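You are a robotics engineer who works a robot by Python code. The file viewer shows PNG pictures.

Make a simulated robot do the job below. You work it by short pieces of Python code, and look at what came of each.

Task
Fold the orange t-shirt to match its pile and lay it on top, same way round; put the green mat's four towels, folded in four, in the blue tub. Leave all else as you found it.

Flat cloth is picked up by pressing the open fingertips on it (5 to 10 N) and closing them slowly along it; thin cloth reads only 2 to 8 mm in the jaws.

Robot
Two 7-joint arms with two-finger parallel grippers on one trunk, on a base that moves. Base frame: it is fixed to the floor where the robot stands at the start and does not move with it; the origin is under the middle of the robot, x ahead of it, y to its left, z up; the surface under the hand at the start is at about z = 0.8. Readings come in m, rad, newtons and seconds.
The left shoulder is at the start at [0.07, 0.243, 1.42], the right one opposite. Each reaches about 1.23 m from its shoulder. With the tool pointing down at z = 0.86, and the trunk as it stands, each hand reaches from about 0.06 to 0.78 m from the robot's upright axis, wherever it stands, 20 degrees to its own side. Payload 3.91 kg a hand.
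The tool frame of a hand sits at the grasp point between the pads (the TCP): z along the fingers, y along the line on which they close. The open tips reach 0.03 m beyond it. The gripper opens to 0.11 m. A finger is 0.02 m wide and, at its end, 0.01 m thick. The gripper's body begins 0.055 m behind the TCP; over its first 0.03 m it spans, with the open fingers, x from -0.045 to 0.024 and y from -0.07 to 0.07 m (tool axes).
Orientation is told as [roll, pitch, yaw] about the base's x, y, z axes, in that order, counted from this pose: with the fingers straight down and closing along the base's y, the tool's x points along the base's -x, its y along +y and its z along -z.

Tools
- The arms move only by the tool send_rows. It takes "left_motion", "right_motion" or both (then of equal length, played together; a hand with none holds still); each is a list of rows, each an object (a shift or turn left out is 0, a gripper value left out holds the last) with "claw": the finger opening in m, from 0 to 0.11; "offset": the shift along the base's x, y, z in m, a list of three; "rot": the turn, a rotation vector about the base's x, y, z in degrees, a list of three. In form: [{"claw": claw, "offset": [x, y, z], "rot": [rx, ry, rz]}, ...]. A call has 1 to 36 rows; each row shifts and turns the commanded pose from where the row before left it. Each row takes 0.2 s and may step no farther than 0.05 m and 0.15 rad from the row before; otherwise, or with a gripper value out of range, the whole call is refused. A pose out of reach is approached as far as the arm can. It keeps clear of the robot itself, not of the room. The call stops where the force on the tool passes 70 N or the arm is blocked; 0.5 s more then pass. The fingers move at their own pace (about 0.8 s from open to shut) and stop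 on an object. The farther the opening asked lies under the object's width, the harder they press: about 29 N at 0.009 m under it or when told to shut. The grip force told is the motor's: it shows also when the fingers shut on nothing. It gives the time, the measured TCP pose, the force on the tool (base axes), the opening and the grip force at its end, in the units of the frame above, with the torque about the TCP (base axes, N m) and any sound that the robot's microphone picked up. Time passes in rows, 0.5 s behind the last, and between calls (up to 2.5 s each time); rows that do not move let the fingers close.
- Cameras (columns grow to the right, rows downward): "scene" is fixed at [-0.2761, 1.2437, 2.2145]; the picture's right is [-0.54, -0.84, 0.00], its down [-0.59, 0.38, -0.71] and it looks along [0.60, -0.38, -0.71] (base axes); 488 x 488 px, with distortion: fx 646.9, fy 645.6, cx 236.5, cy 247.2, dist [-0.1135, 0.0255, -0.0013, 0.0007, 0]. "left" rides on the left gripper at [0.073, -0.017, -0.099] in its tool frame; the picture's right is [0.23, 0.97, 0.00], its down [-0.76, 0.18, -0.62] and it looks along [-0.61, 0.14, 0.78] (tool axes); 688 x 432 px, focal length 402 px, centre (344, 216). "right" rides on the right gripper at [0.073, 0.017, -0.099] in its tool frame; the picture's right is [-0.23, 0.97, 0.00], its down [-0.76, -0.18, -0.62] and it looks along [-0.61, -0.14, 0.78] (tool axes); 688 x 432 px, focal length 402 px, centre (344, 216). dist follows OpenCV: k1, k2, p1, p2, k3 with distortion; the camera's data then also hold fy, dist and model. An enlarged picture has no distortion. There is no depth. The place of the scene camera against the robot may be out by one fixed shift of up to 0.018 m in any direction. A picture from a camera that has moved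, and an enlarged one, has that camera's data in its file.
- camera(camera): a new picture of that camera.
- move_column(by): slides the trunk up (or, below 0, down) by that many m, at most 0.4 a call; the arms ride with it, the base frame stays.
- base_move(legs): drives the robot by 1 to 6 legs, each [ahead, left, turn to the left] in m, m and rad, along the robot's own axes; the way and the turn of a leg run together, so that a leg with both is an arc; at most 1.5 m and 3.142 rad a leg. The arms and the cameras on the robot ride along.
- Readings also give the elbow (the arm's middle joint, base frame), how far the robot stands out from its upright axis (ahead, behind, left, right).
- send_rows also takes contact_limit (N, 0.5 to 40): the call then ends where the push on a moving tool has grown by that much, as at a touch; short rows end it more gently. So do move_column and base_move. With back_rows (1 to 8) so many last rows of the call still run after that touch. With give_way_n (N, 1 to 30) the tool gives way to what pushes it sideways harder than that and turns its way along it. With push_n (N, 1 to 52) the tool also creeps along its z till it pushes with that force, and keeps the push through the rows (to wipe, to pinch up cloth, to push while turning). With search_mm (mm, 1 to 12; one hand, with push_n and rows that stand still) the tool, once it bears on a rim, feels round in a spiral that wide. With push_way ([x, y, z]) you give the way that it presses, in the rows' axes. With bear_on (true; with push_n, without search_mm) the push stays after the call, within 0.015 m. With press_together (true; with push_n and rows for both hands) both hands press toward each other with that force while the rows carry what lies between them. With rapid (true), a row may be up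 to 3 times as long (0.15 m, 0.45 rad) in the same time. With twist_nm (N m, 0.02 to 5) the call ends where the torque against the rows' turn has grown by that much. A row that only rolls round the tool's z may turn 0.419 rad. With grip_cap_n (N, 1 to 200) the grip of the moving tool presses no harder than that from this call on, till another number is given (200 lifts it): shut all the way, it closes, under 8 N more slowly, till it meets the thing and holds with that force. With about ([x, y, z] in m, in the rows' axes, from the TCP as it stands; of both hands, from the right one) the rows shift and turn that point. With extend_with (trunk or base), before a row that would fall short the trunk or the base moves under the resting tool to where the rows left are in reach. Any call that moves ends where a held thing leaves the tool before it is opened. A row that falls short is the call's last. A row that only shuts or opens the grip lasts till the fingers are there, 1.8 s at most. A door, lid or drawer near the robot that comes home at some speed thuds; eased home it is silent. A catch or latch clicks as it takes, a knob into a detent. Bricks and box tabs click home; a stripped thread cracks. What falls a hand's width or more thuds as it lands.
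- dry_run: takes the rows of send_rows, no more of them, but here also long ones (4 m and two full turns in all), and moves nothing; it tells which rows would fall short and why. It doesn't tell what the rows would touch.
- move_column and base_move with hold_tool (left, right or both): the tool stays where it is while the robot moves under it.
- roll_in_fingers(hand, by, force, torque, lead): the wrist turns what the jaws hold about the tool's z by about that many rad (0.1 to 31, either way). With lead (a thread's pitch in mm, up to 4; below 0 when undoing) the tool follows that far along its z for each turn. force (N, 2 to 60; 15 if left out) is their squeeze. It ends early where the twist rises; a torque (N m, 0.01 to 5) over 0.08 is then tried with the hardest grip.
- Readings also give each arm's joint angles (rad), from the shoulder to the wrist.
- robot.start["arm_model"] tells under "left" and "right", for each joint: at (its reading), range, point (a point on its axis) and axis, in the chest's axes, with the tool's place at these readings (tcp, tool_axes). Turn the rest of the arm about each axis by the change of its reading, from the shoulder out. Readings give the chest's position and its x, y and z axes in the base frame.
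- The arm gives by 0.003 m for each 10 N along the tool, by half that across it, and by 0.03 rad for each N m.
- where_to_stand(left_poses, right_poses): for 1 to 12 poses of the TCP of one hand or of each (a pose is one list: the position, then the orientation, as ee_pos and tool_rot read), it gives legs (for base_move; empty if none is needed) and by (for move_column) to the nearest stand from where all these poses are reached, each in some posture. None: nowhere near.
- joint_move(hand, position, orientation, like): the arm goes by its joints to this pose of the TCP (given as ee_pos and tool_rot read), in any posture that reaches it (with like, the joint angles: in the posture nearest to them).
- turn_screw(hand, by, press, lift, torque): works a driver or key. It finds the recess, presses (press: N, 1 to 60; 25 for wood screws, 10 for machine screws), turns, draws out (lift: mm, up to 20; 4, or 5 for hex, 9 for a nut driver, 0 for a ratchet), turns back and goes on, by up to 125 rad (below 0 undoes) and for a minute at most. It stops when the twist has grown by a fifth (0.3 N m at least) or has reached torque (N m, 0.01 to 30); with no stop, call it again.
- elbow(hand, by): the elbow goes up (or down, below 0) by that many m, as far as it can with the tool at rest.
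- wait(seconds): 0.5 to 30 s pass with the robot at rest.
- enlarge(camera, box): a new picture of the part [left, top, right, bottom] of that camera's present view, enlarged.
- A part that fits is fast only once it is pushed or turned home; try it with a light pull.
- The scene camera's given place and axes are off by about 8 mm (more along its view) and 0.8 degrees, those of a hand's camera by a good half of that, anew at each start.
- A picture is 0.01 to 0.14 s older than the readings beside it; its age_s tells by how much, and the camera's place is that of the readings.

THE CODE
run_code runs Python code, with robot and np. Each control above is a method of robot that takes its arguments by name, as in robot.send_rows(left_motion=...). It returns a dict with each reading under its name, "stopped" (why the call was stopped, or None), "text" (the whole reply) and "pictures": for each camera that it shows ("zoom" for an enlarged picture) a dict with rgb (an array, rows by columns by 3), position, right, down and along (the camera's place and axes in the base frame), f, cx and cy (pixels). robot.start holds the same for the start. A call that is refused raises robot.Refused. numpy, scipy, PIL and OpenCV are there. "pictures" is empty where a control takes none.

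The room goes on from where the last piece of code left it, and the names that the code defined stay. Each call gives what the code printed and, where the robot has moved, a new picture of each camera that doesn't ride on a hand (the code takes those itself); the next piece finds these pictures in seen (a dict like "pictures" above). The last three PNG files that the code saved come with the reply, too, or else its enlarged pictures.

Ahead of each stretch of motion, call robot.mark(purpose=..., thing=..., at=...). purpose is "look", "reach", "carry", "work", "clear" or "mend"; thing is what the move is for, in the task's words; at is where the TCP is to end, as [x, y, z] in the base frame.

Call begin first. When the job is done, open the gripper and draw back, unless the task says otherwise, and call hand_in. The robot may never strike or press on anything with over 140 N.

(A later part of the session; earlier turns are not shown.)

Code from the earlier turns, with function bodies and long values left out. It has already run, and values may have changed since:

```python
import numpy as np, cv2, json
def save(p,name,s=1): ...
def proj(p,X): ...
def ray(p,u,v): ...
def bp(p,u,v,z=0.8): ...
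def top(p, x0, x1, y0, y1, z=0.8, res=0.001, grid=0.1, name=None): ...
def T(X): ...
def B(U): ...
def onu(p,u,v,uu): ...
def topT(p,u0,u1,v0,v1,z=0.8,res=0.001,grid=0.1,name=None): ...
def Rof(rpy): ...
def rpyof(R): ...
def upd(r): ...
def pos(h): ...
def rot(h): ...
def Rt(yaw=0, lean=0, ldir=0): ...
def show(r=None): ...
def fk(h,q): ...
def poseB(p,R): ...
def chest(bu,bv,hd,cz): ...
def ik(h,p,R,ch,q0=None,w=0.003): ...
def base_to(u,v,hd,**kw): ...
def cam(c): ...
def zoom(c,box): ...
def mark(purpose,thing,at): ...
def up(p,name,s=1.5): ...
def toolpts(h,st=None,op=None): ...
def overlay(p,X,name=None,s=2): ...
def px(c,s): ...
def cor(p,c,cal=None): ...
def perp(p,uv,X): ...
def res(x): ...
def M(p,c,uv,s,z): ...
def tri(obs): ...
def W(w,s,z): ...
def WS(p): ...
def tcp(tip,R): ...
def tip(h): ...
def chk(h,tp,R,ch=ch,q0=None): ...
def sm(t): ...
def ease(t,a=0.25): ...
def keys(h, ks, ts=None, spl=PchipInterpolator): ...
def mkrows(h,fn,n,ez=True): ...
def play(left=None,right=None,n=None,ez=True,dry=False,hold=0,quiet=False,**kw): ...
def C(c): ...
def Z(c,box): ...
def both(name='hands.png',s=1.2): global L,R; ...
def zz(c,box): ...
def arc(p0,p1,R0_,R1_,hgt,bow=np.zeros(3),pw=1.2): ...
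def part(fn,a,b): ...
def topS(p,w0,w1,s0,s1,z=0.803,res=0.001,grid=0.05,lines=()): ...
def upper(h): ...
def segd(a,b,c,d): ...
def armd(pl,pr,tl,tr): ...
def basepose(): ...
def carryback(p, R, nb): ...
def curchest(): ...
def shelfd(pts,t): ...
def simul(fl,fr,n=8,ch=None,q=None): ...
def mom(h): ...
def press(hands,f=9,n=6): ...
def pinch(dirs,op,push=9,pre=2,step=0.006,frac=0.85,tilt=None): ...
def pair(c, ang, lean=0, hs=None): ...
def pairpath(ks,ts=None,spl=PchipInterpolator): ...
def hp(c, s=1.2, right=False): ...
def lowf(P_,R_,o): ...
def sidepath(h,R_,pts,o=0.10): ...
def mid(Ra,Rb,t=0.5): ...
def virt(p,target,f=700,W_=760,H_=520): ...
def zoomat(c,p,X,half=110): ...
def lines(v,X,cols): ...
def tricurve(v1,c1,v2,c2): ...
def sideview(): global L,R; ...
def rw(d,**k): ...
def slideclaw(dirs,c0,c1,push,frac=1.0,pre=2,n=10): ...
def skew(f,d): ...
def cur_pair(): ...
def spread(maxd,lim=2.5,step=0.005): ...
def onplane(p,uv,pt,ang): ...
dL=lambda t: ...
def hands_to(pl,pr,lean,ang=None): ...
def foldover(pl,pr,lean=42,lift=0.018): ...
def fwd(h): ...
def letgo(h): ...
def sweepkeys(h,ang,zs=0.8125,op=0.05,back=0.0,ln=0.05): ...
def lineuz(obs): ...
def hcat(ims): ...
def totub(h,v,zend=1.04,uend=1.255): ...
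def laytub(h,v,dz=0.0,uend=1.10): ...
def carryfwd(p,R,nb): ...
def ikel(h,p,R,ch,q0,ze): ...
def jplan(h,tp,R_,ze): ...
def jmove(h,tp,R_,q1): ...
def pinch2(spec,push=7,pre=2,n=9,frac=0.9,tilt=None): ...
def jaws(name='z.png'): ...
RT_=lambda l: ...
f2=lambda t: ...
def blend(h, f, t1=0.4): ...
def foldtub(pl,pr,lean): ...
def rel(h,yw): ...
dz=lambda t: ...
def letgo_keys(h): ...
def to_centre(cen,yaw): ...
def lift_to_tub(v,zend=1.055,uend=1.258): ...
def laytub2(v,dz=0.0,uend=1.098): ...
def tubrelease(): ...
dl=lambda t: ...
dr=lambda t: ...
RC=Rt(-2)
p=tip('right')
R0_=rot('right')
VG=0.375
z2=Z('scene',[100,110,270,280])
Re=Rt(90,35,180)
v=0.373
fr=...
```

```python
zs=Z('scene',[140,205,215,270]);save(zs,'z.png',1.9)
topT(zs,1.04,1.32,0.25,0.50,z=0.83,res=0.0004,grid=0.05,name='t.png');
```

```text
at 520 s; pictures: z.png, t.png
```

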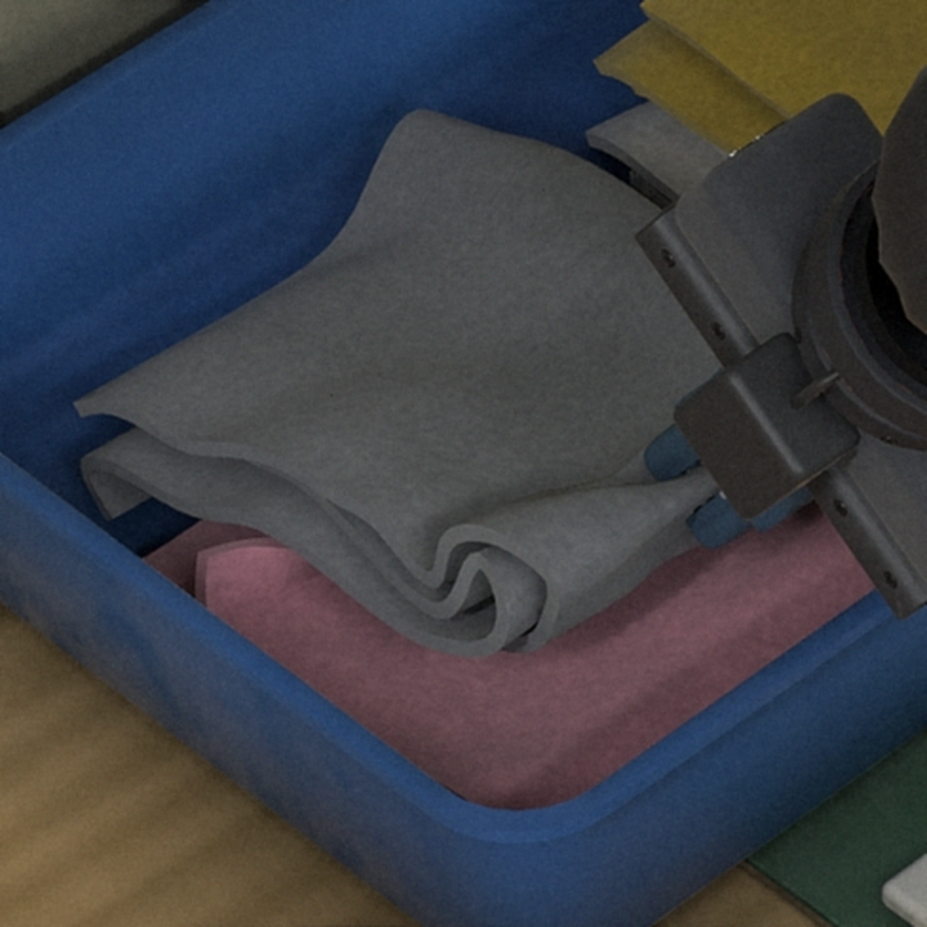

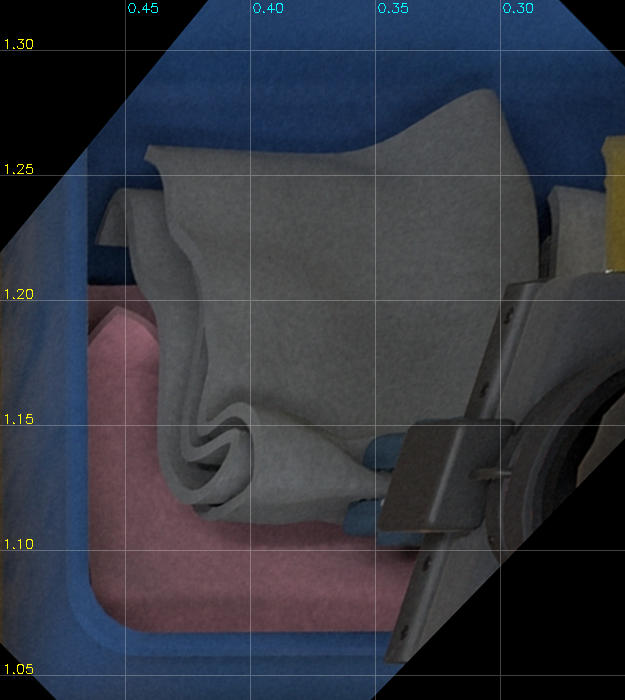

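```python
mark('carry','grey towel',(1.063,0.373,0.894))
r=play(None,keys('right',[((1.081,0.373,0.871),None)]),n=3,quiet=True)
mark('clear','grey towel',(1.036,0.373,0.95))
r=play(None,tubrelease(),n=7)
both();zs=Z('scene',[130,195,230,280]);save(zs,'z.png',1.8)
```

```text
7 rows
stopped: None  t 522.4
left pos [0.9111 0.9395 0.9899] rpyT [-1.000e-01  0.000e+00 -1.123e+02] F [0.2 0.1 0. ] open 0.0418 grip 0.0 elbow [0.49 1.21 1.28] q [ 1.12  0.96 -1.41  1.74  1.27 -1.4  -1.3 ]
right pos [1.0373 0.3725 0.9504] rpyT [-36.9  -0.1  89.8] F [ 0.   0.1 -0.2] open 0.0386 grip 0.0 elbow [ 0.7  -0.06  1.25] q [ 1.12  0.84 -1.59  1.83  0.51 -1.12 -0.15]
base [0.201 0.501] 7.6 chest z 1.4223 out [0.86, 0.27, 0.75, 0.7]
at 522 s; pictures: scene, hands.png, z.png
```

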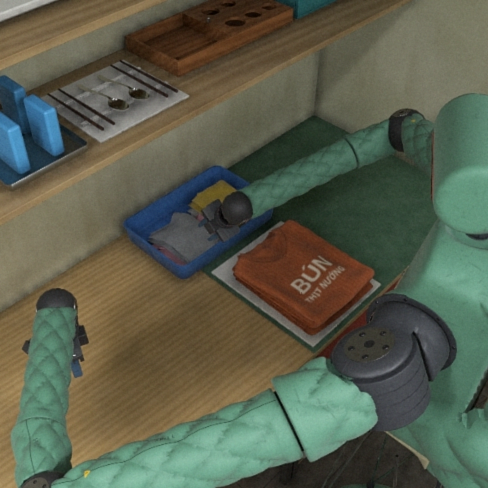

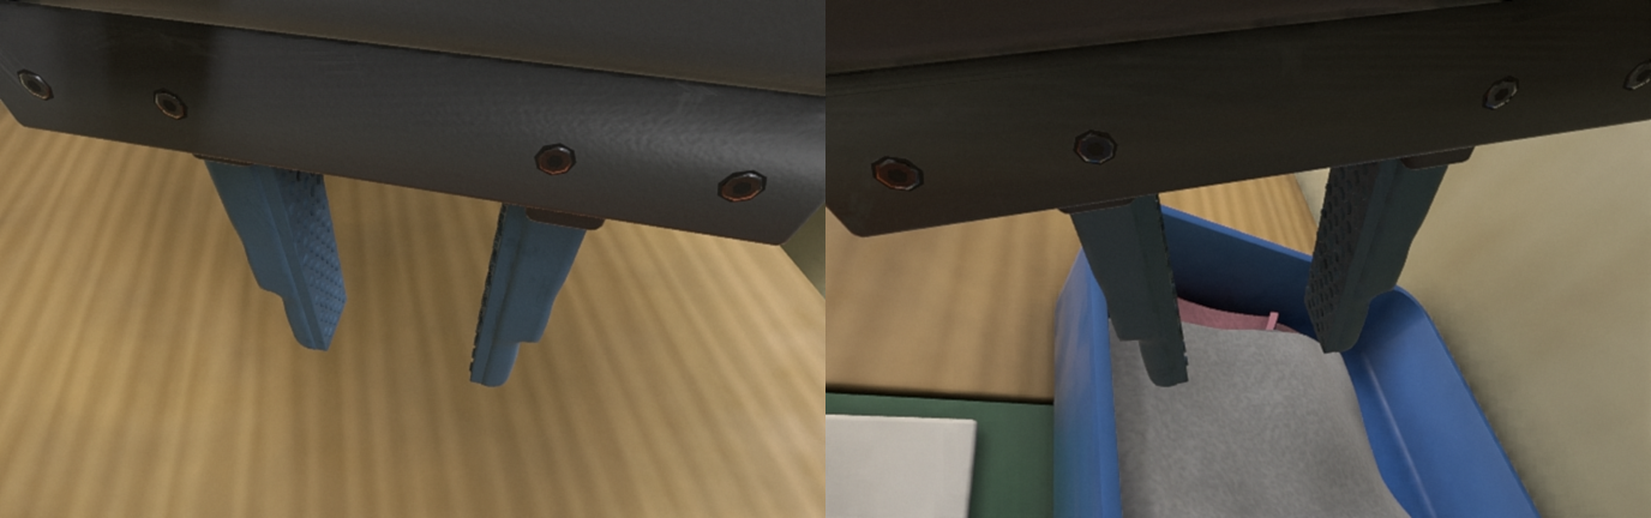

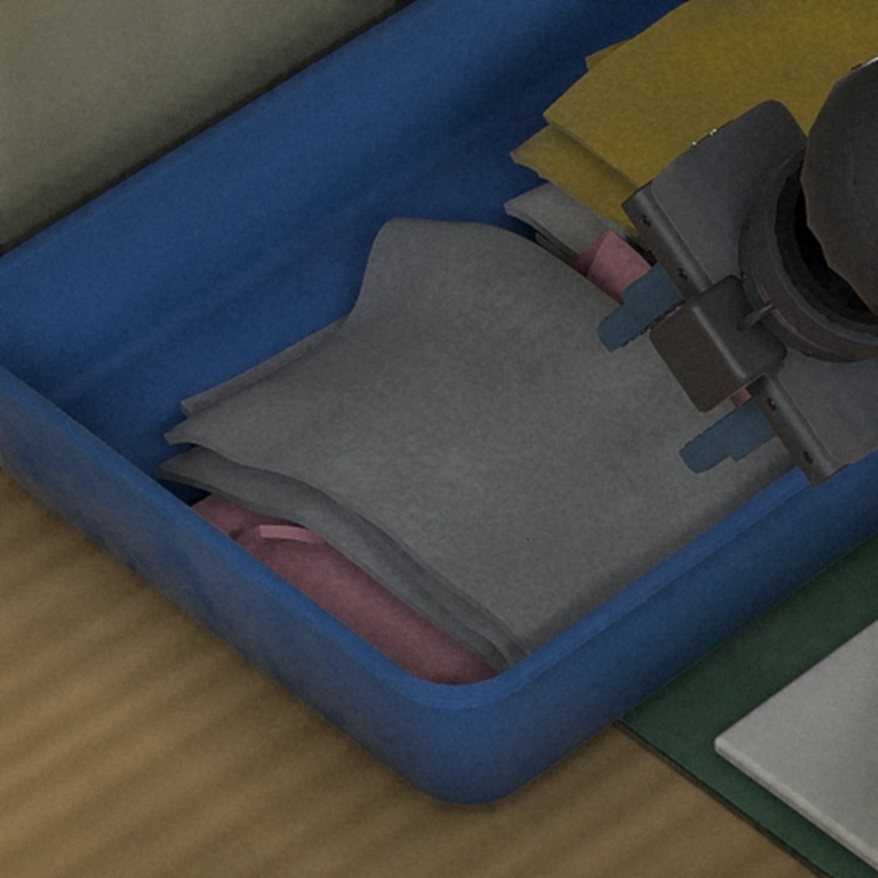

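```python
import inspect
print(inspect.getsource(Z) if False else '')
print(tip('right'), tip('left'))
p=Z('scene',[130,195,230,280])
p2=Z('scene',[110,150,290,290])
```

```text
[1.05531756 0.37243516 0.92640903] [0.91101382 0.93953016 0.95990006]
at 522 s; pictures: 756_zoom.png, 757_zoom.png
```

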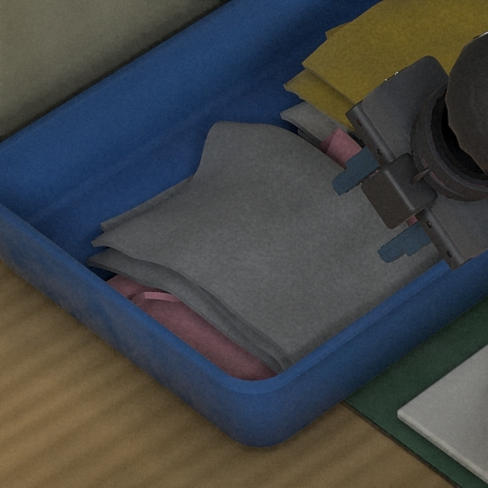

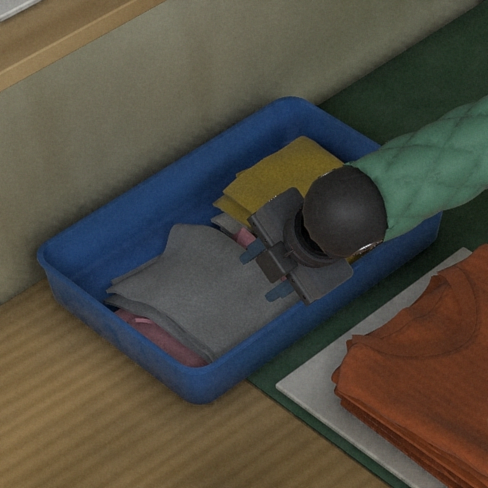

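```python
pr=C('right'); save(pr,'r.png',1.5)
pl=C('left'); save(pl,'l.png',1.5)
p=Z('scene',[140,225,195,275]); save(p,'z.png',1.5)
```

```text
at 522 s; pictures: r.png, l.png, z.png
```

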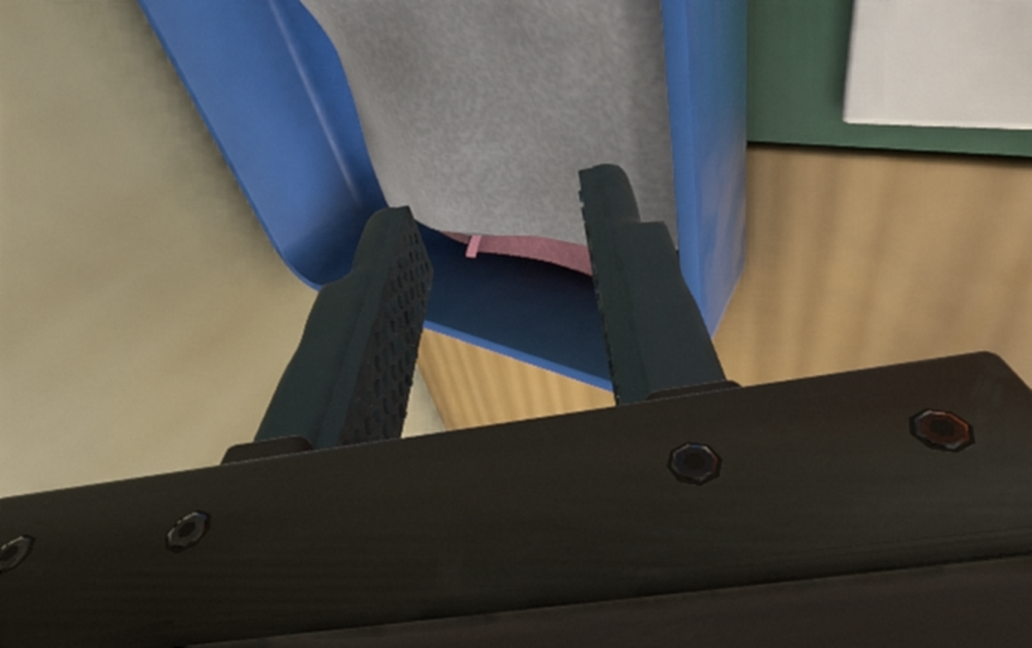

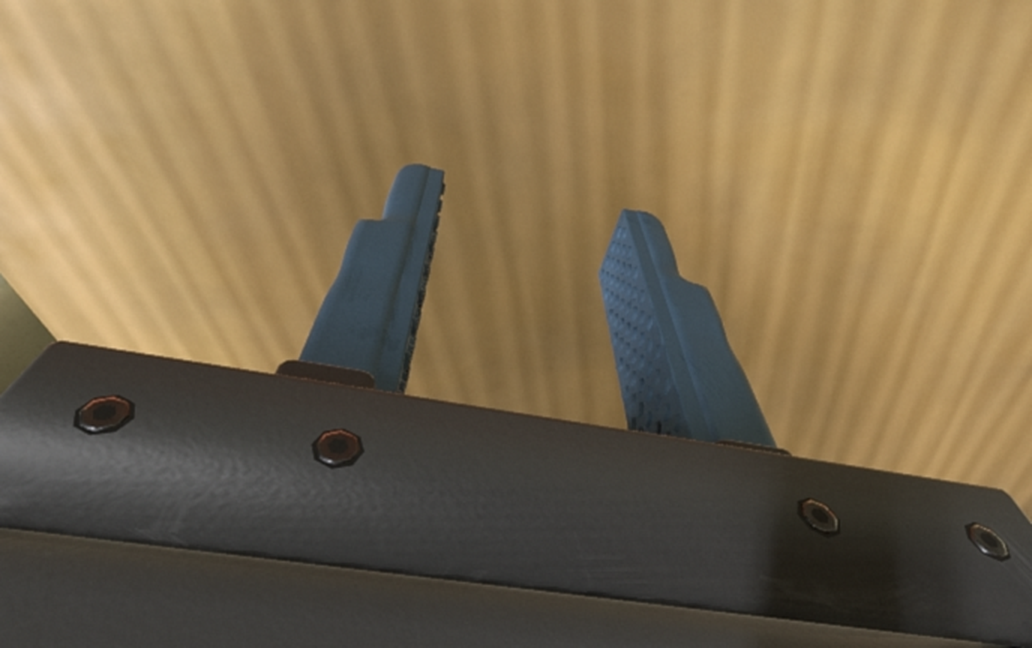

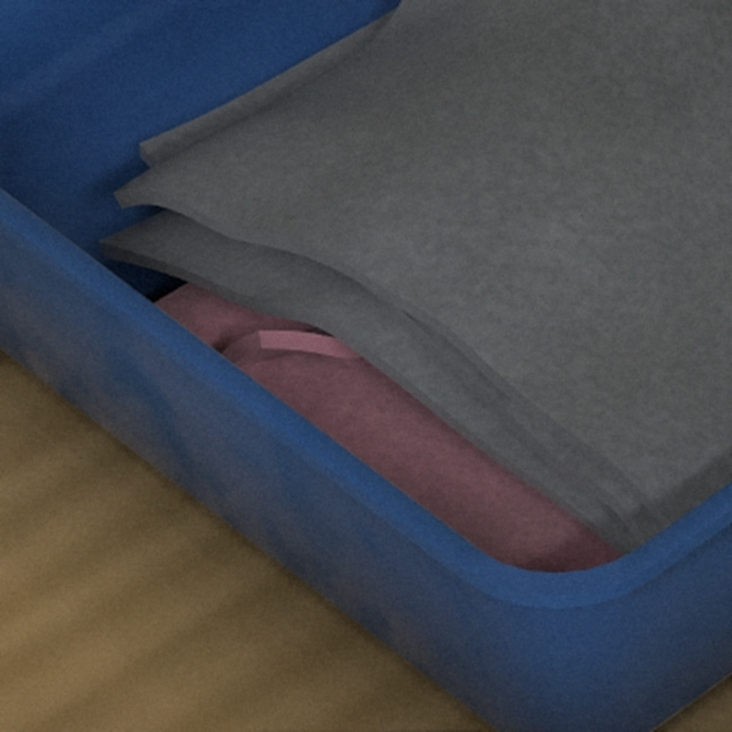

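```python
def ray_(p,c,r):
    d=np.array(p['along'])+np.array(p['right'])*(c-p['cx'])/p['f']+np.array(p['down'])*(r-p['cy'])/p.get('fy',p['f'])
    return np.array(p['position']),d/np.linalg.norm(d)
def tri_(a,b):
    A=np.zeros((3,3));bb=np.zeros(3)
    for o,d in (a,b):
        M=np.eye(3)-np.outer(d,d);A+=M;bb+=M@o
    x=np.linalg.solve(A,bb)
    return x,[np.linalg.norm(np.cross(x-o,d)) for o,d in (a,b)]
print(p['rgb'].shape, pr['rgb'].shape, {k:v for k,v in p.items() if k!='rgb'})
x,e=tri_(ray_(p,259/1.5,340/1.5),ray_(pr,471/1.5,256/1.5))
print('curl end',x,T(x),e)
def onz(p,c,r,z):
    o,d=ray_(p,c,r);return o+d*(z-o[2])/d[2]
for nm,(c,r) in dict(pinkfar=(185,283),pinkfar2=(155,300),pinknear=(620,560),curlbase=(222,352)).items():
    for z in (0.815,0.825,0.835):
        print(nm,z,T(onz(p,c/1.5,r/1.5,z)))
for nm,(c,r) in dict(g1=(100,245),g2=(115,195),g3=(140,145)).items():
    for z in (0.825,0.835,0.845):
        print(nm,z,T(onz(p,c/1.5,r/1.5,z)))
zr=Z('right',[250,110,420,220]); save(zr,'zr.png',1.5)
```

```text
(488, 488, 3) (432, 688, 3) {'position': array([-0.27297706,  1.26824791,  2.23609442]), 'right': array([-0.53358701, -0.84572575,  0.00268924]), 'down': array([-0.59779414,  0.37491575, -0.70854581]), 'along': array([ 0.59821631, -0.37972204, -0.70565122]), 'f': 5714.7, 'cx': 854.9, 'cy': 219.2, 'age_s': 0.048, 'cal': True}
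curl end [1.03149748 0.71915253 0.8410838 ] [1.16927241 0.46256832 0.8410838 ] [np.float64(0.00016663014998180258), np.float64(0.00016663014998181163)]
pinkfar 0.815 [1.21777842 0.4466653  0.815     ]
pinkfar 0.825 [1.20939281 0.45264918 0.825     ]
pinkfar 0.835 [1.20100721 0.45863305 0.835     ]
pinkfar2 0.815 [1.21844355 0.45533706 0.815     ]
pinkfar2 0.825 [1.21005326 0.46125991 0.825     ]
pinkfar2 0.835 [1.20166298 0.46718277 0.835     ]
pinknear 0.815 [1.07797214 0.43552363 0.815     ]
pinknear 0.825 [1.07057033 0.4415859  0.825     ]
pinknear 0.835 [1.06316852 0.44764818 0.835     ]
curlbase 0.815 [1.19400463 0.45555253 0.815     ]
curlbase 0.825 [1.18578631 0.46147387 0.825     ]
curlbase 0.835 [1.177568  0.4673952 0.835    ]
g1 0.825 [1.23338522 0.45840866 0.825     ]
g1 0.835 [1.22482958 0.46435172 0.835     ]
g1 0.845 [1.21627395 0.47029477 0.845     ]
g2 0.825 [1.24390536 0.44497754 0.825     ]
g2 0.835 [1.23527517 0.45101578 0.835     ]
g2 0.845 [1.22664499 0.45705402 0.845     ]
g3 0.825 [1.25285609 0.42971287 0.825     ]
g3 0.835 [1.24416247 0.43585929 0.835     ]
g3 0.845 [1.23546886 0.44200571 0.845     ]
at 522 s; pictures: zr.png
```

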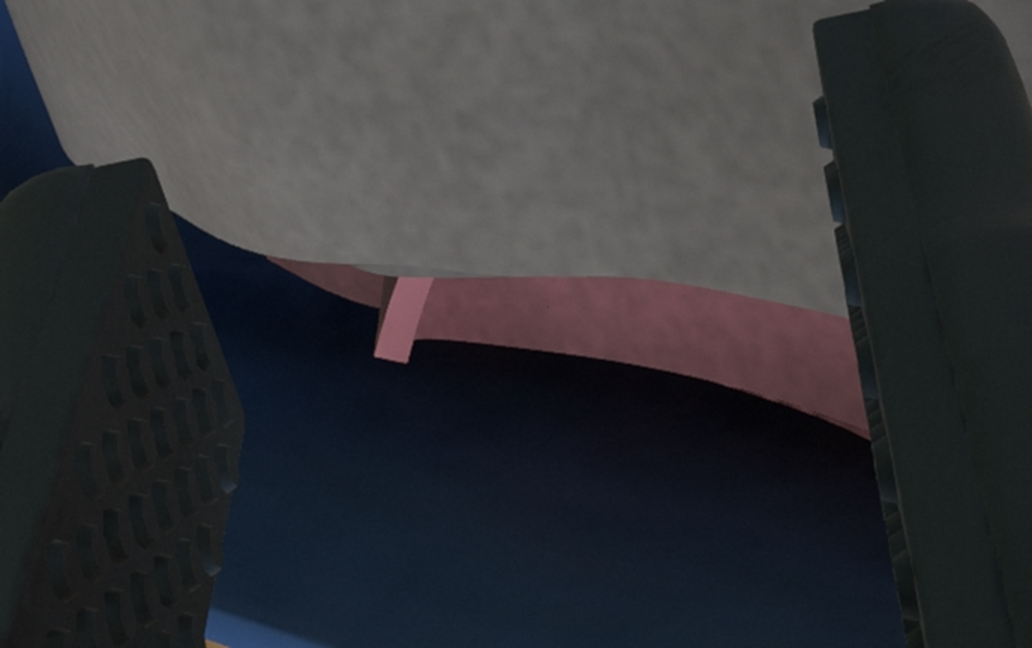

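```python
import os,glob
fs=sorted(glob.glob('*.png'),key=os.path.getmtime)
import time
for f in fs: print(f,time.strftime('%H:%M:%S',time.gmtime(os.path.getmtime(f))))
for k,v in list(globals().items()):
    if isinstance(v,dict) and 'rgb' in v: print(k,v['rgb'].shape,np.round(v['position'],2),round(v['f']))
from PIL import Image
ims=[Image.open(f).convert('RGB') for f in ['top.png','t2.png','z2.png','t.png','z1.png','z3.png']]
W=sum(int(i.width*400/i.height) for i in ims[:3]); W2=sum(int(i.width*400/i.height) for i in ims[3:])
m=Image.new('RGB',(max(W,W2),800))
for r_,row in enumerate((ims[:3],ims[3:])):
    x0=0
    for i in row:
        w=int(i.width*400/i.height); m.paste(i.resize((w,400)),(x0,400*r_)); x0+=w
m.save('old.png')
```

```text
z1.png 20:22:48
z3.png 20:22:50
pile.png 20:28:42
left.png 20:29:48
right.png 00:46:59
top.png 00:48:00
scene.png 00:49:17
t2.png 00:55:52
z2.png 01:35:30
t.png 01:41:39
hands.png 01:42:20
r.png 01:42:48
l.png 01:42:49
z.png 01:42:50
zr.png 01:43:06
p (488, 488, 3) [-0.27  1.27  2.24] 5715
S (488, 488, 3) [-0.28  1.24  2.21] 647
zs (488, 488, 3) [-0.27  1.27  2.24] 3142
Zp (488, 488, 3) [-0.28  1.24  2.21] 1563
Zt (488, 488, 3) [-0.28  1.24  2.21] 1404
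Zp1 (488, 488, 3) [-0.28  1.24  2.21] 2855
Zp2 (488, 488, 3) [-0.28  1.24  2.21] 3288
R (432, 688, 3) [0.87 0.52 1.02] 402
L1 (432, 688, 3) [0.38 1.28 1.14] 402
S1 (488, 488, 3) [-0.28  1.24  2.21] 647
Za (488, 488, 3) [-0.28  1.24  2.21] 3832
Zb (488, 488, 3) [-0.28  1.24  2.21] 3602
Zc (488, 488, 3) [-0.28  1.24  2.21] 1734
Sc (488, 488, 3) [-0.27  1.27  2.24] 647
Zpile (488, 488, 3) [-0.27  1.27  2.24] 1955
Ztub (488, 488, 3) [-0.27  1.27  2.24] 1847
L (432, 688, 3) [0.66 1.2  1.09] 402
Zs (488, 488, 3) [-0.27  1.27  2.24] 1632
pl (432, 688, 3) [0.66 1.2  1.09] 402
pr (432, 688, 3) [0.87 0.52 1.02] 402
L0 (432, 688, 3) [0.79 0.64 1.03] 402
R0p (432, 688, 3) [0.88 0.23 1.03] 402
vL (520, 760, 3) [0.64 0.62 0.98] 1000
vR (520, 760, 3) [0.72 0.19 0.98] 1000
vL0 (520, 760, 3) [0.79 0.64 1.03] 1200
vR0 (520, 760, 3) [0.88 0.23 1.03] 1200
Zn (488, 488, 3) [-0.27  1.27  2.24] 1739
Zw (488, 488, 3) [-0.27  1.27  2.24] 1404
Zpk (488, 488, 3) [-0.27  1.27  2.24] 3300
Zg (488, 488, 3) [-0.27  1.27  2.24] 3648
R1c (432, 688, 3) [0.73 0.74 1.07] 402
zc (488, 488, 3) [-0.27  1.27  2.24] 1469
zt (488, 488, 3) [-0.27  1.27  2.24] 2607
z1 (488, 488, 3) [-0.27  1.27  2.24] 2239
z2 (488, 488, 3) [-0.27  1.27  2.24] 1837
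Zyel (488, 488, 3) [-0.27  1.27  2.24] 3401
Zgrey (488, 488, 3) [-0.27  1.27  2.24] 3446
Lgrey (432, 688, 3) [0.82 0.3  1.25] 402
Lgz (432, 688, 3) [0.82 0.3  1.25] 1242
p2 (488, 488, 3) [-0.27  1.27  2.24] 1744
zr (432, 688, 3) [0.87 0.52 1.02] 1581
at 522 s; pictures: old.png
```

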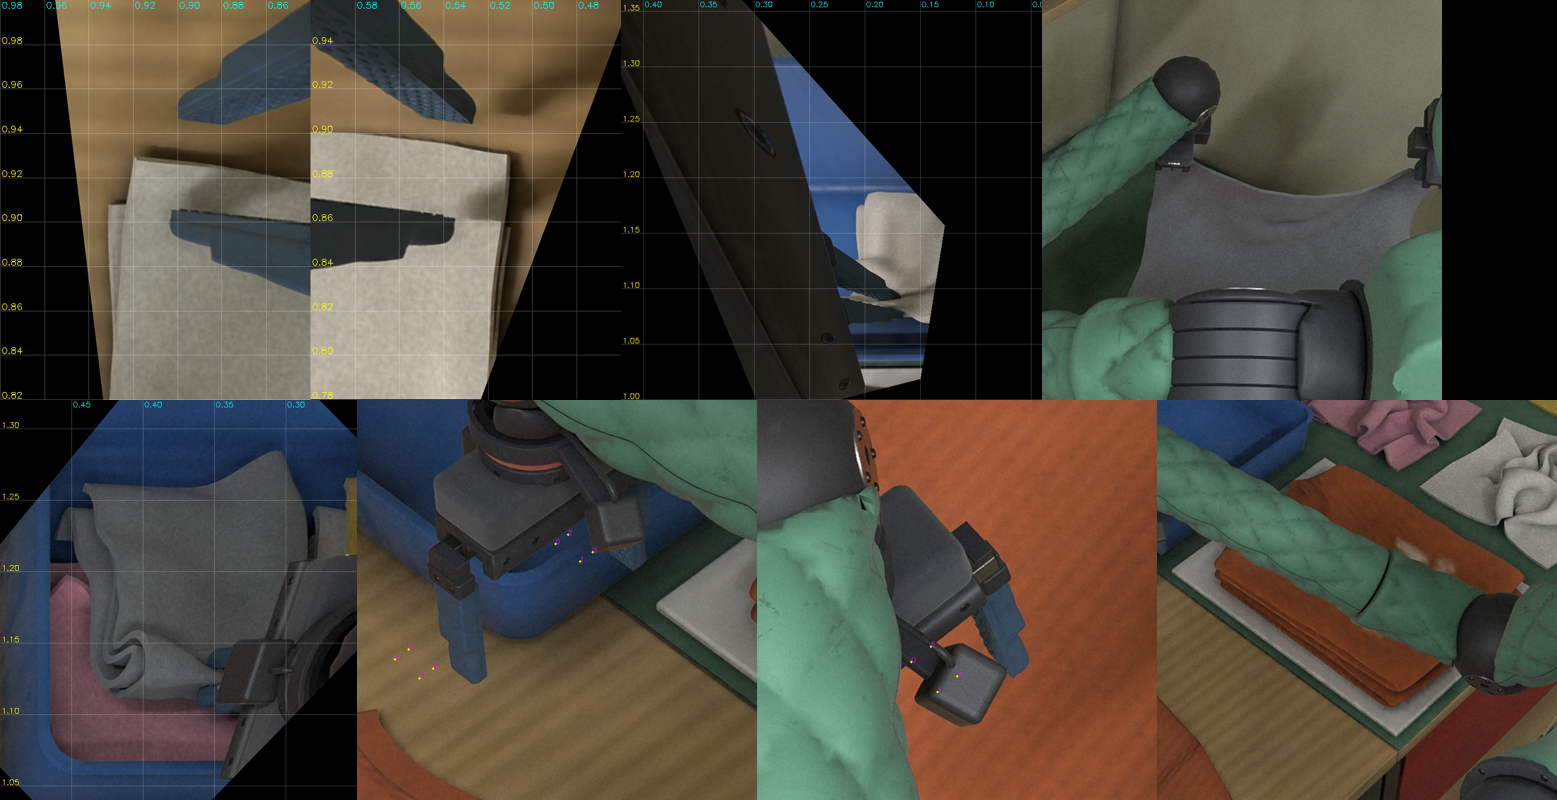

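```python
pz=Z('scene',[130,195,230,280])
topT(pz,1.04,1.32,0.25,0.50,0.83,0.0005,0.05,'tnow.png')
a=Image.open('t.png').convert('RGB'); b=Image.open('tnow.png').convert('RGB')
b=b.resize((int(b.width*a.height/b.height),a.height))
m=Image.new('RGB',(a.width+b.width,a.height)); m.paste(a,(0,0)); m.paste(b,(a.width,0)); m.save('cmp.png'); print(a.size,b.size)
```

```text
(625, 700) (625, 700)
at 522 s; pictures: tnow.png, cmp.png
```

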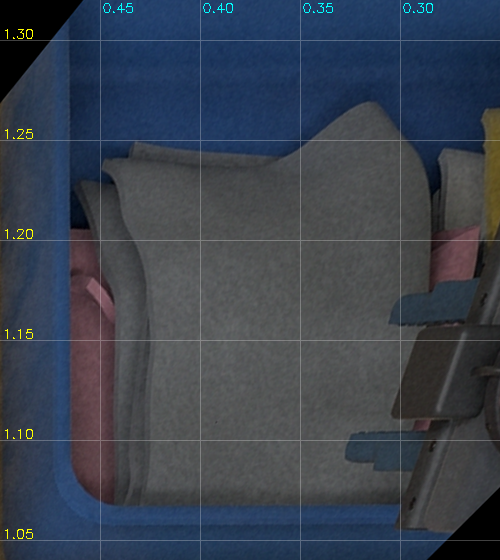

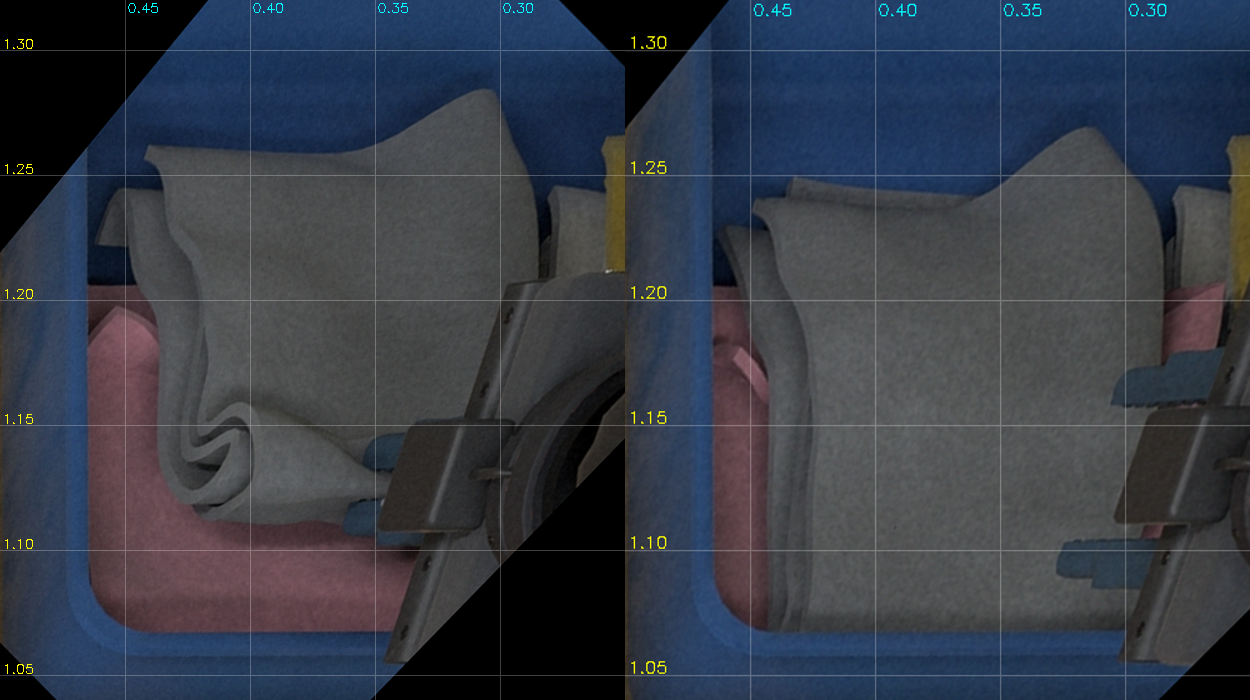

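```python
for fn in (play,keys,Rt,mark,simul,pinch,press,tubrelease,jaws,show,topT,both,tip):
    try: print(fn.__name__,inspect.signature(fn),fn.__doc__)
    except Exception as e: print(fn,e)
s=1.5
for nm,(c,r),z in [('flap end',(393,360),0.841),('flap in',(418,278),0.841),('flap in',(418,278),0.838),('pink edge a',(420,340),0.825),('pink edge b',(700,378),0.825),('pink edge c',(865,438),0.825),('pink low far',(270,258),0.818),('pink low',(378,306),0.818),('grey edge',(430,277),0.85),('grey edge',(430,277),0.845),('grey edge2',(640,278),0.845)]:
    print(nm,z,np.round(T(onz(zr,c/s,r/s,z)),4))
for nm,(c,r),z in [('rim in',(430,322),0.872),('rim in',(605,382),0.872),('rim out',(430,330),0.872),('rim out',(605,390),0.872)]:
    print(nm,np.round(T(onz(pr,c/s,r/s,z)),4))
for nm,(c,r),z in [('flap in',(355,352),0.841),('flap in',(355,352),0.837),('grey low edge',(355,356),0.84),('grey low edge',(240,305),0.835)]:
    print(nm,z,np.round(T(onz(p,c/s,r/s,z)),4))
im=np.clip((pr['rgb']/255.)**0.5*255,0,255).astype(np.uint8)
Image.fromarray(im).resize((1032,648)).save('rb.png')
```

```text
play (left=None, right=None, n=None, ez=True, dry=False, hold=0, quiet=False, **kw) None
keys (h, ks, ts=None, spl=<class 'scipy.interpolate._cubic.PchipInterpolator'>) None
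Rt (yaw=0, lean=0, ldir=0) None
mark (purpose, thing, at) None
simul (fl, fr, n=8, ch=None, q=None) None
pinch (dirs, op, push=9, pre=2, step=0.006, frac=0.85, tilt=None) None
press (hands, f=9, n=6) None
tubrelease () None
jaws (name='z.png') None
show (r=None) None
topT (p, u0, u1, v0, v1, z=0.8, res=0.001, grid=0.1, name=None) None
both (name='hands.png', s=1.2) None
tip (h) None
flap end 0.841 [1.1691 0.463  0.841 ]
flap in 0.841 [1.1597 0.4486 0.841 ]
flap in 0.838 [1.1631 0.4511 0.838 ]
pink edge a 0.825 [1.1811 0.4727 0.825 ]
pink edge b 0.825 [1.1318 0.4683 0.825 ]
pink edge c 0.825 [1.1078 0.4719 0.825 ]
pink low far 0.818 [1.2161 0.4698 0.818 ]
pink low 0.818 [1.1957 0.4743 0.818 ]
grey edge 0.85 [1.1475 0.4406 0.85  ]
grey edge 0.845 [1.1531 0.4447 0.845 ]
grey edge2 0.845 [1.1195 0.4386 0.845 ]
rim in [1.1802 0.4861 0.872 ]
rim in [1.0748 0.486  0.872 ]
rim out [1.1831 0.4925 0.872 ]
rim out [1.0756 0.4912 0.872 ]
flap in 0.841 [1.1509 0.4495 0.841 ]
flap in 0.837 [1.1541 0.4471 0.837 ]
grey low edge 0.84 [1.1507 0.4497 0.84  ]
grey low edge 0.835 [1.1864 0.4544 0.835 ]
at 522 s; pictures: rb.png
```

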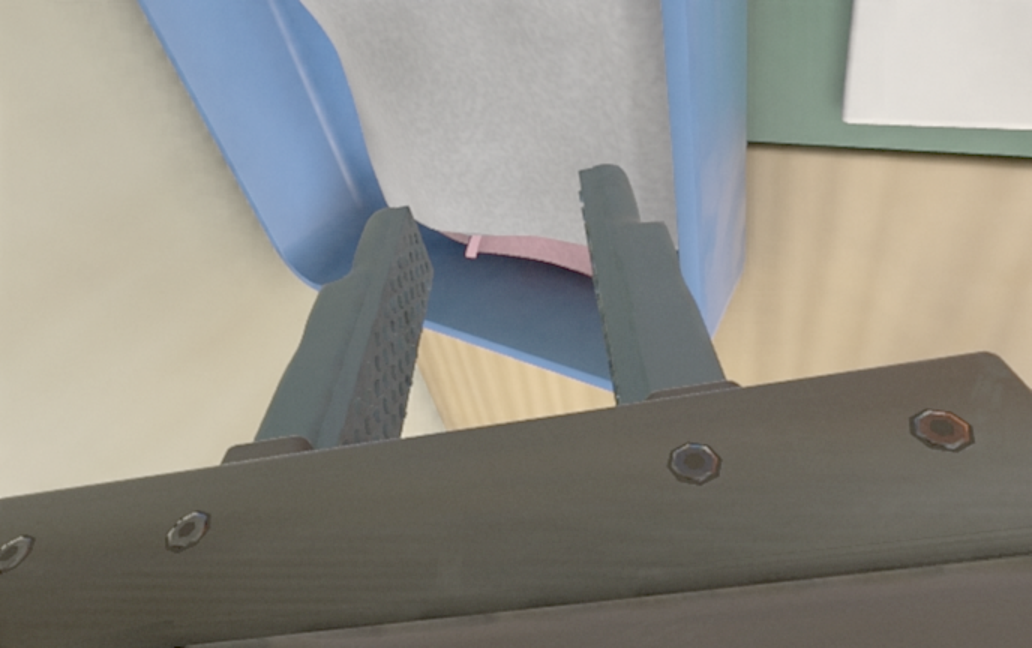

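```python
print(np.round(rot('right'),2)); print(np.round(Rt(90,37,180),2) if not hasattr(Rt(90,37,180),'as_matrix') else np.round(Rt(90,37,180).as_matrix(),2))
show()
for lean in (0,10,20):
    ks=keys('right',[((1.12,0.44,0.915),Rt(90,(37+lean)/2-5,180),0.034),((1.168,0.463,0.885),Rt(90,lean,180),0.03),((1.168,0.463,0.832),Rt(90,lean,180),0.03),((1.205,0.463,0.832),Rt(90,lean,180),0.03)])
    r=play(None,ks,dry=True)
    print(lean, r['text'] if isinstance(r,dict) else r)
```

```text
[[-0.  -0.8  0.6]
 [-1.   0.  -0. ]
 [-0.  -0.6 -0.8]]
[[-0.  -0.8  0.6]
 [-1.   0.  -0. ]
 [-0.  -0.6 -0.8]]
left pos [0.9111 0.9395 0.9899] rpyT [-1.000e-01  0.000e+00 -1.123e+02] F [0.2 0.1 0. ] open 0.0418 grip 0.0 elbow [0.49 1.21 1.28] q [ 1.12  0.96 -1.41  1.74  1.27 -1.4  -1.3 ]
right pos [1.0373 0.3725 0.9504] rpyT [-36.9  -0.1  89.8] F [ 0.   0.1 -0.2] open 0.0386 grip 0.0 elbow [ 0.7  -0.06  1.25] q [ 1.12  0.84 -1.59  1.83  0.51 -1.12 -0.15]
base [0.201 0.501] 7.6 chest z 1.4223 out [0.86, 0.27, 0.75, 0.7]
9 every row is in reach
0 None
8 every row is in reach
10 None
8 every row is in reach
20 None
at 522 s; pictures: scene
```

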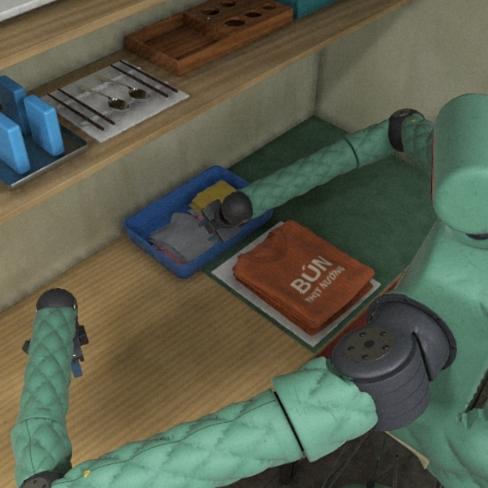

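```python
mark('mend','pink towel (curled corner)',(1.166,0.462,0.905))
r=play(None,keys('right',[((1.115,0.425,0.915),Rt(90,16,180),0.034),((1.166,0.461,0.876),Rt(90,0,180),0.032)]))
pr2=C('right'); zr2=Z('right',[230,70,460,230]); save(zr2,'zr.png',1.3)
pz=Z('scene',[130,205,210,280]); save(pz,'z.png',1.4)
print(tip('right'))
```

```text
6 rows
stopped: None  t 524.1
left pos [0.9101 0.9393 0.9909] rpyT [-0.000e+00  1.000e-01 -1.123e+02] F [ 0.2 -0.   0. ] open 0.0418 grip 0.1 elbow [0.49 1.21 1.28] q [ 1.12  0.96 -1.41  1.75  1.27 -1.4  -1.3 ]
right pos [1.1649 0.4609 0.9067] rpyT [ 0.  -0.2 90.3] F [-0.2 -0.1 -0.1] open 0.0316 grip 0.0 elbow [0.79 0.14 1.24] q [ 1.2   0.44 -1.52  1.09  1.32 -1.31 -0.77]
base [0.201 0.501] 7.6 chest z 1.421 out [1.02, 0.27, 0.76, 0.52]
[1.16486879 0.46097355 0.87670013]
at 524 s; pictures: scene, zr.png, z.png
```

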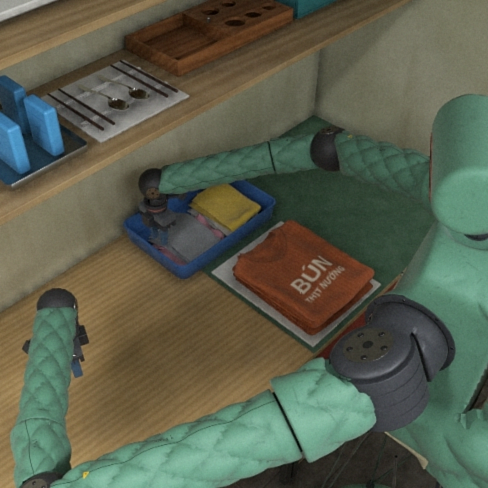

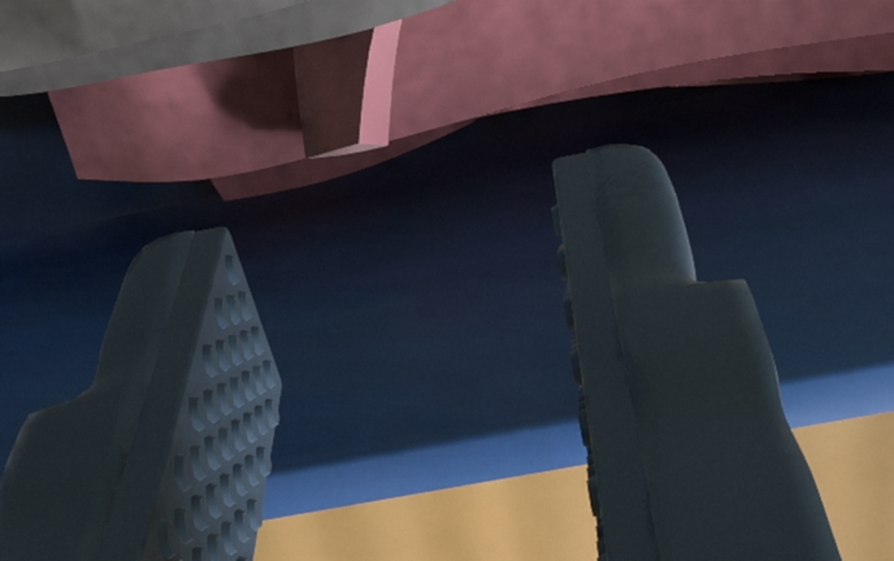

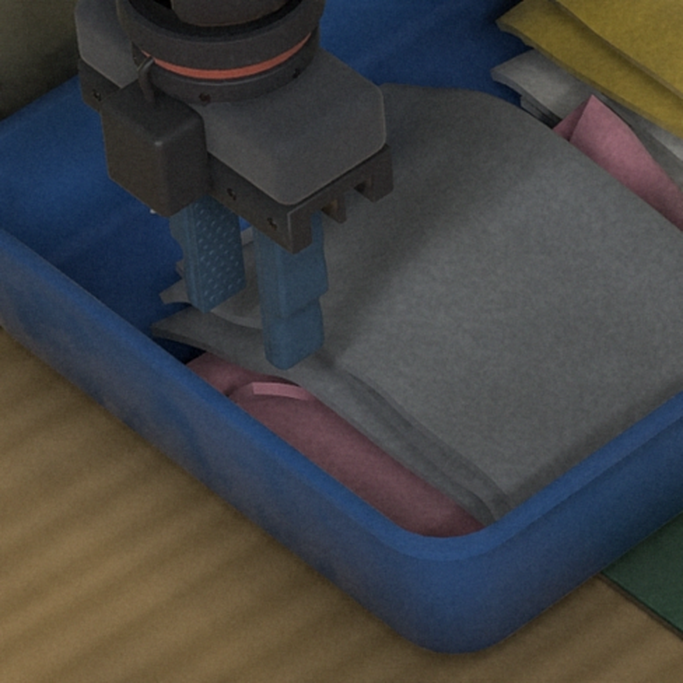

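```python
for a,b,c in [((375,356),(360,145),(252,383)),((409,363),(388,146),(253,394))]:
    x,e=tri_(ray_(zr,a[0]/1.5,a[1]/1.5),ray_(zr2,b[0]/1.3,b[1]/1.3)); print('hand-hand',np.round(T(x),4),np.round(e,4))
    x,e=tri_(ray_(pz,c[0]/1.4,c[1]/1.4),ray_(zr2,b[0]/1.3,b[1]/1.3)); print('scene-hand',np.round(T(x),4),np.round(e,4))
for nm,(c,r),z in [('flap in',(388,22),0.841),('flap base',(306,158),0.828),('2nd layer corner',(78,179),0.82),('2nd layer corner',(78,179),0.825),('3rd corner',(222,200),0.815),('rim in',(430,492),0.872),('grey edge',(300,47),0.84),('grey edge',(10,97),0.835),('pink left edge',(560,100),0.825)]:
    print(nm,z,np.round(T(onz(zr2,c/1.3,r/1.3,z)),4))
save(pr2,'r.png',1.5)
```

```text
hand-hand [1.1711 0.4617 0.8421] [0.0003 0.0003]
scene-hand [1.1711 0.4614 0.8421] [0.0001 0.0001]
hand-hand [1.1682 0.4639 0.8394] [0.0004 0.0004]
scene-hand [1.1683 0.4633 0.8398] [0. 0.]
flap in 0.841 [1.1645 0.448  0.841 ]
flap base 0.828 [1.1809 0.4678 0.828 ]
2nd layer corner 0.82 [1.2146 0.4677 0.82  ]
2nd layer corner 0.825 [1.2127 0.4656 0.825 ]
3rd corner 0.815 [1.1972 0.4773 0.815 ]
rim in 0.872 [1.1692 0.4925 0.872 ]
grey edge 0.84 [1.1754 0.449  0.84  ]
grey edge 0.835 [1.2131 0.4493 0.835 ]
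pink left edge 0.825 [1.1467 0.4683 0.825 ]
at 524 s; pictures: r.png
```

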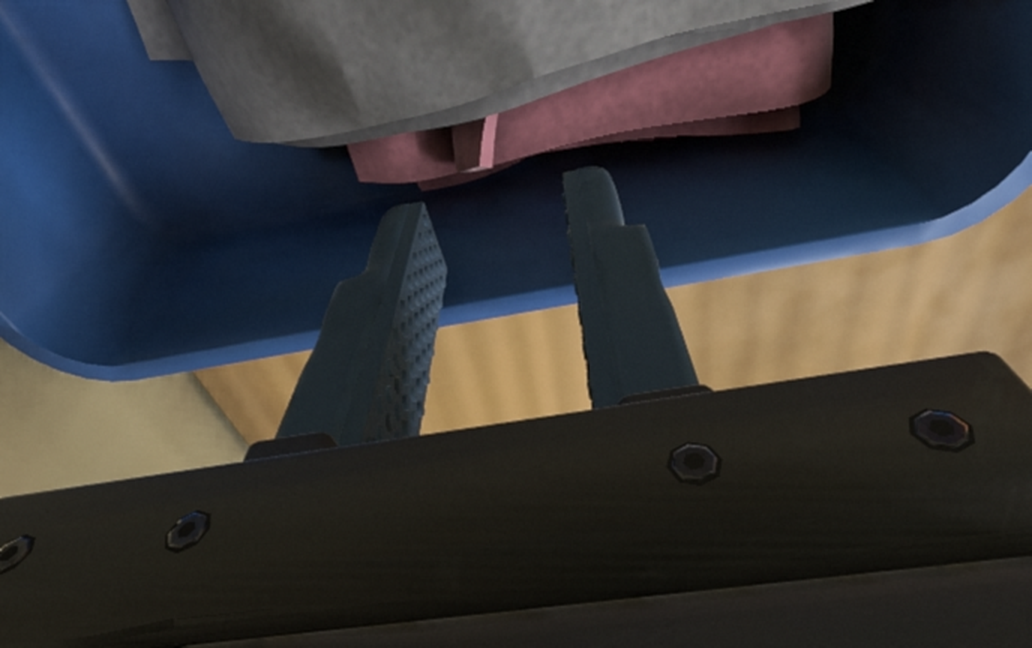

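```python
mark('mend','pink towel (curled corner)',(1.198,0.463,0.860))
R0=Rt(90,0,180)
r=play(None,keys('right',[((1.173,0.4615,0.829),R0,0.032)]),n=4,contact_limit=6)
print(tip('right'))
zr3=Z('right',[230,70,460,230]); save(zr3,'zr.png',1.3)
pz=Z('scene',[130,205,210,280]); save(pz,'z.png',1.4)
```

```text
15 rows
stopped: stopped in row 10 (right hand): the force on the tool changed by as much as was asked; the commanded pose now lies on the row's line, as far along as the tool got  t 526.6
left pos [0.9109 0.94   0.9898] rpyT [-1.000e-01  0.000e+00 -1.123e+02] F [0.2 0.1 0.2] open 0.0418 grip 0.0 elbow [0.49 1.21 1.28] q [ 1.12  0.96 -1.41  1.75  1.27 -1.4  -1.3 ]
right pos [1.1696 0.4609 0.8806] rpyT [ 0.1  0.3 40.4] F [-0.3  0.3 -0.4] open 0.0316 grip 0.1 elbow [0.79 0.15 1.22] q [ 1.16  0.41 -1.48  1.03  1.28 -1.31  0.06]
base [0.201 0.501] 7.6 chest z 1.4208 out [1.02, 0.27, 0.76, 0.51]
[1.16944579 0.46084433 0.85060043]
at 527 s; pictures: scene, zr.png, z.png
```

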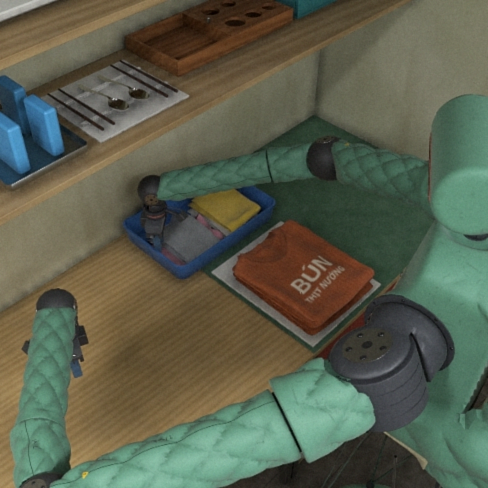

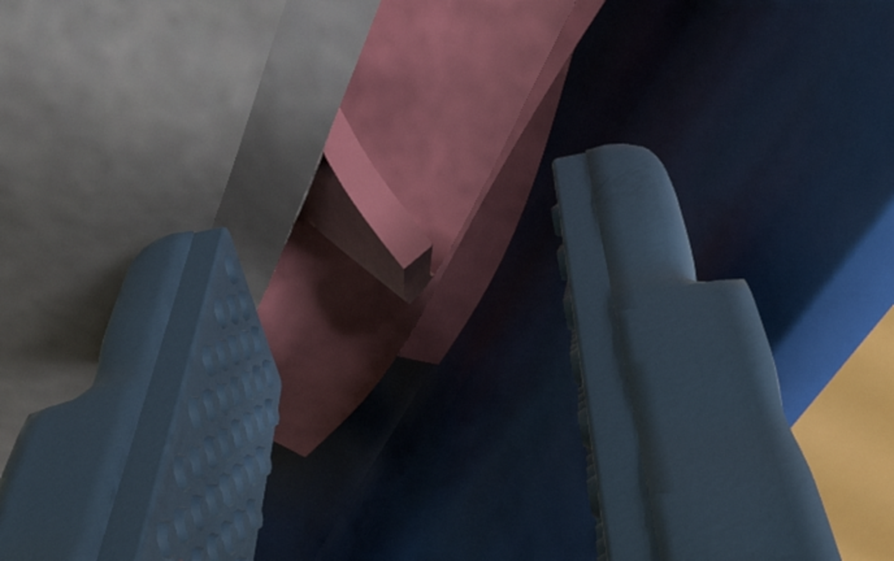

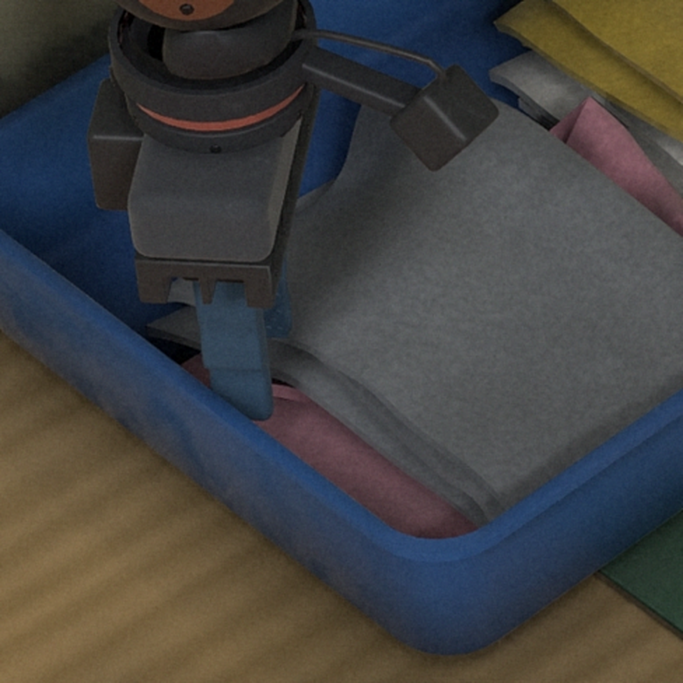

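```python
R0=np.diag([-1.,1.,-1.])
import types
def gnames(co):
    n=set(co.co_names)
    for c_ in co.co_consts:
        if isinstance(c_,types.CodeType): n|=gnames(c_)
    return n
for fn in (play,keys,Rt,mark,show,rot,tip,pos,T,B,Z,C,save):
    print(fn.__name__,[n for n in gnames(fn.__code__) if n in globals() and not callable(globals()[n]) and not isinstance(globals()[n],types.ModuleType)])
print(np.round(rot('right'),2)); print(np.round(Rt(90,37,180),2)); print(np.round(Rt(40.4,0,180),2))
p3=Z('scene',[110,150,290,290])
d=np.abs(p3['rgb'].astype(int)-p2['rgb'].astype(int)).sum(2)
Image.fromarray(np.hstack([p3['rgb'],np.dstack([np.clip(d*3,0,255).astype(np.uint8)]*3)])).save('d.png')
```

```text
play ['CL', 'robot']
keys ['r_', 'CL']
Rt ['R0']
mark ['robot']
show ['A', 'ST']
rot ['RT', 'ST']
tip []
pos ['ST']
T ['RT']
B ['RT']
Z []
C []
save []
[[-0.76 -0.65 -0.01]
 [-0.65  0.76 -0.  ]
 [ 0.    0.   -1.  ]]
[[-0.  -0.8  0.6]
 [-1.   0.  -0. ]
 [-0.  -0.6 -0.8]]
[[-0.76 -0.65  0.  ]
 [-0.65  0.76  0.  ]
 [ 0.    0.   -1.  ]]
at 527 s; pictures: d.png
```

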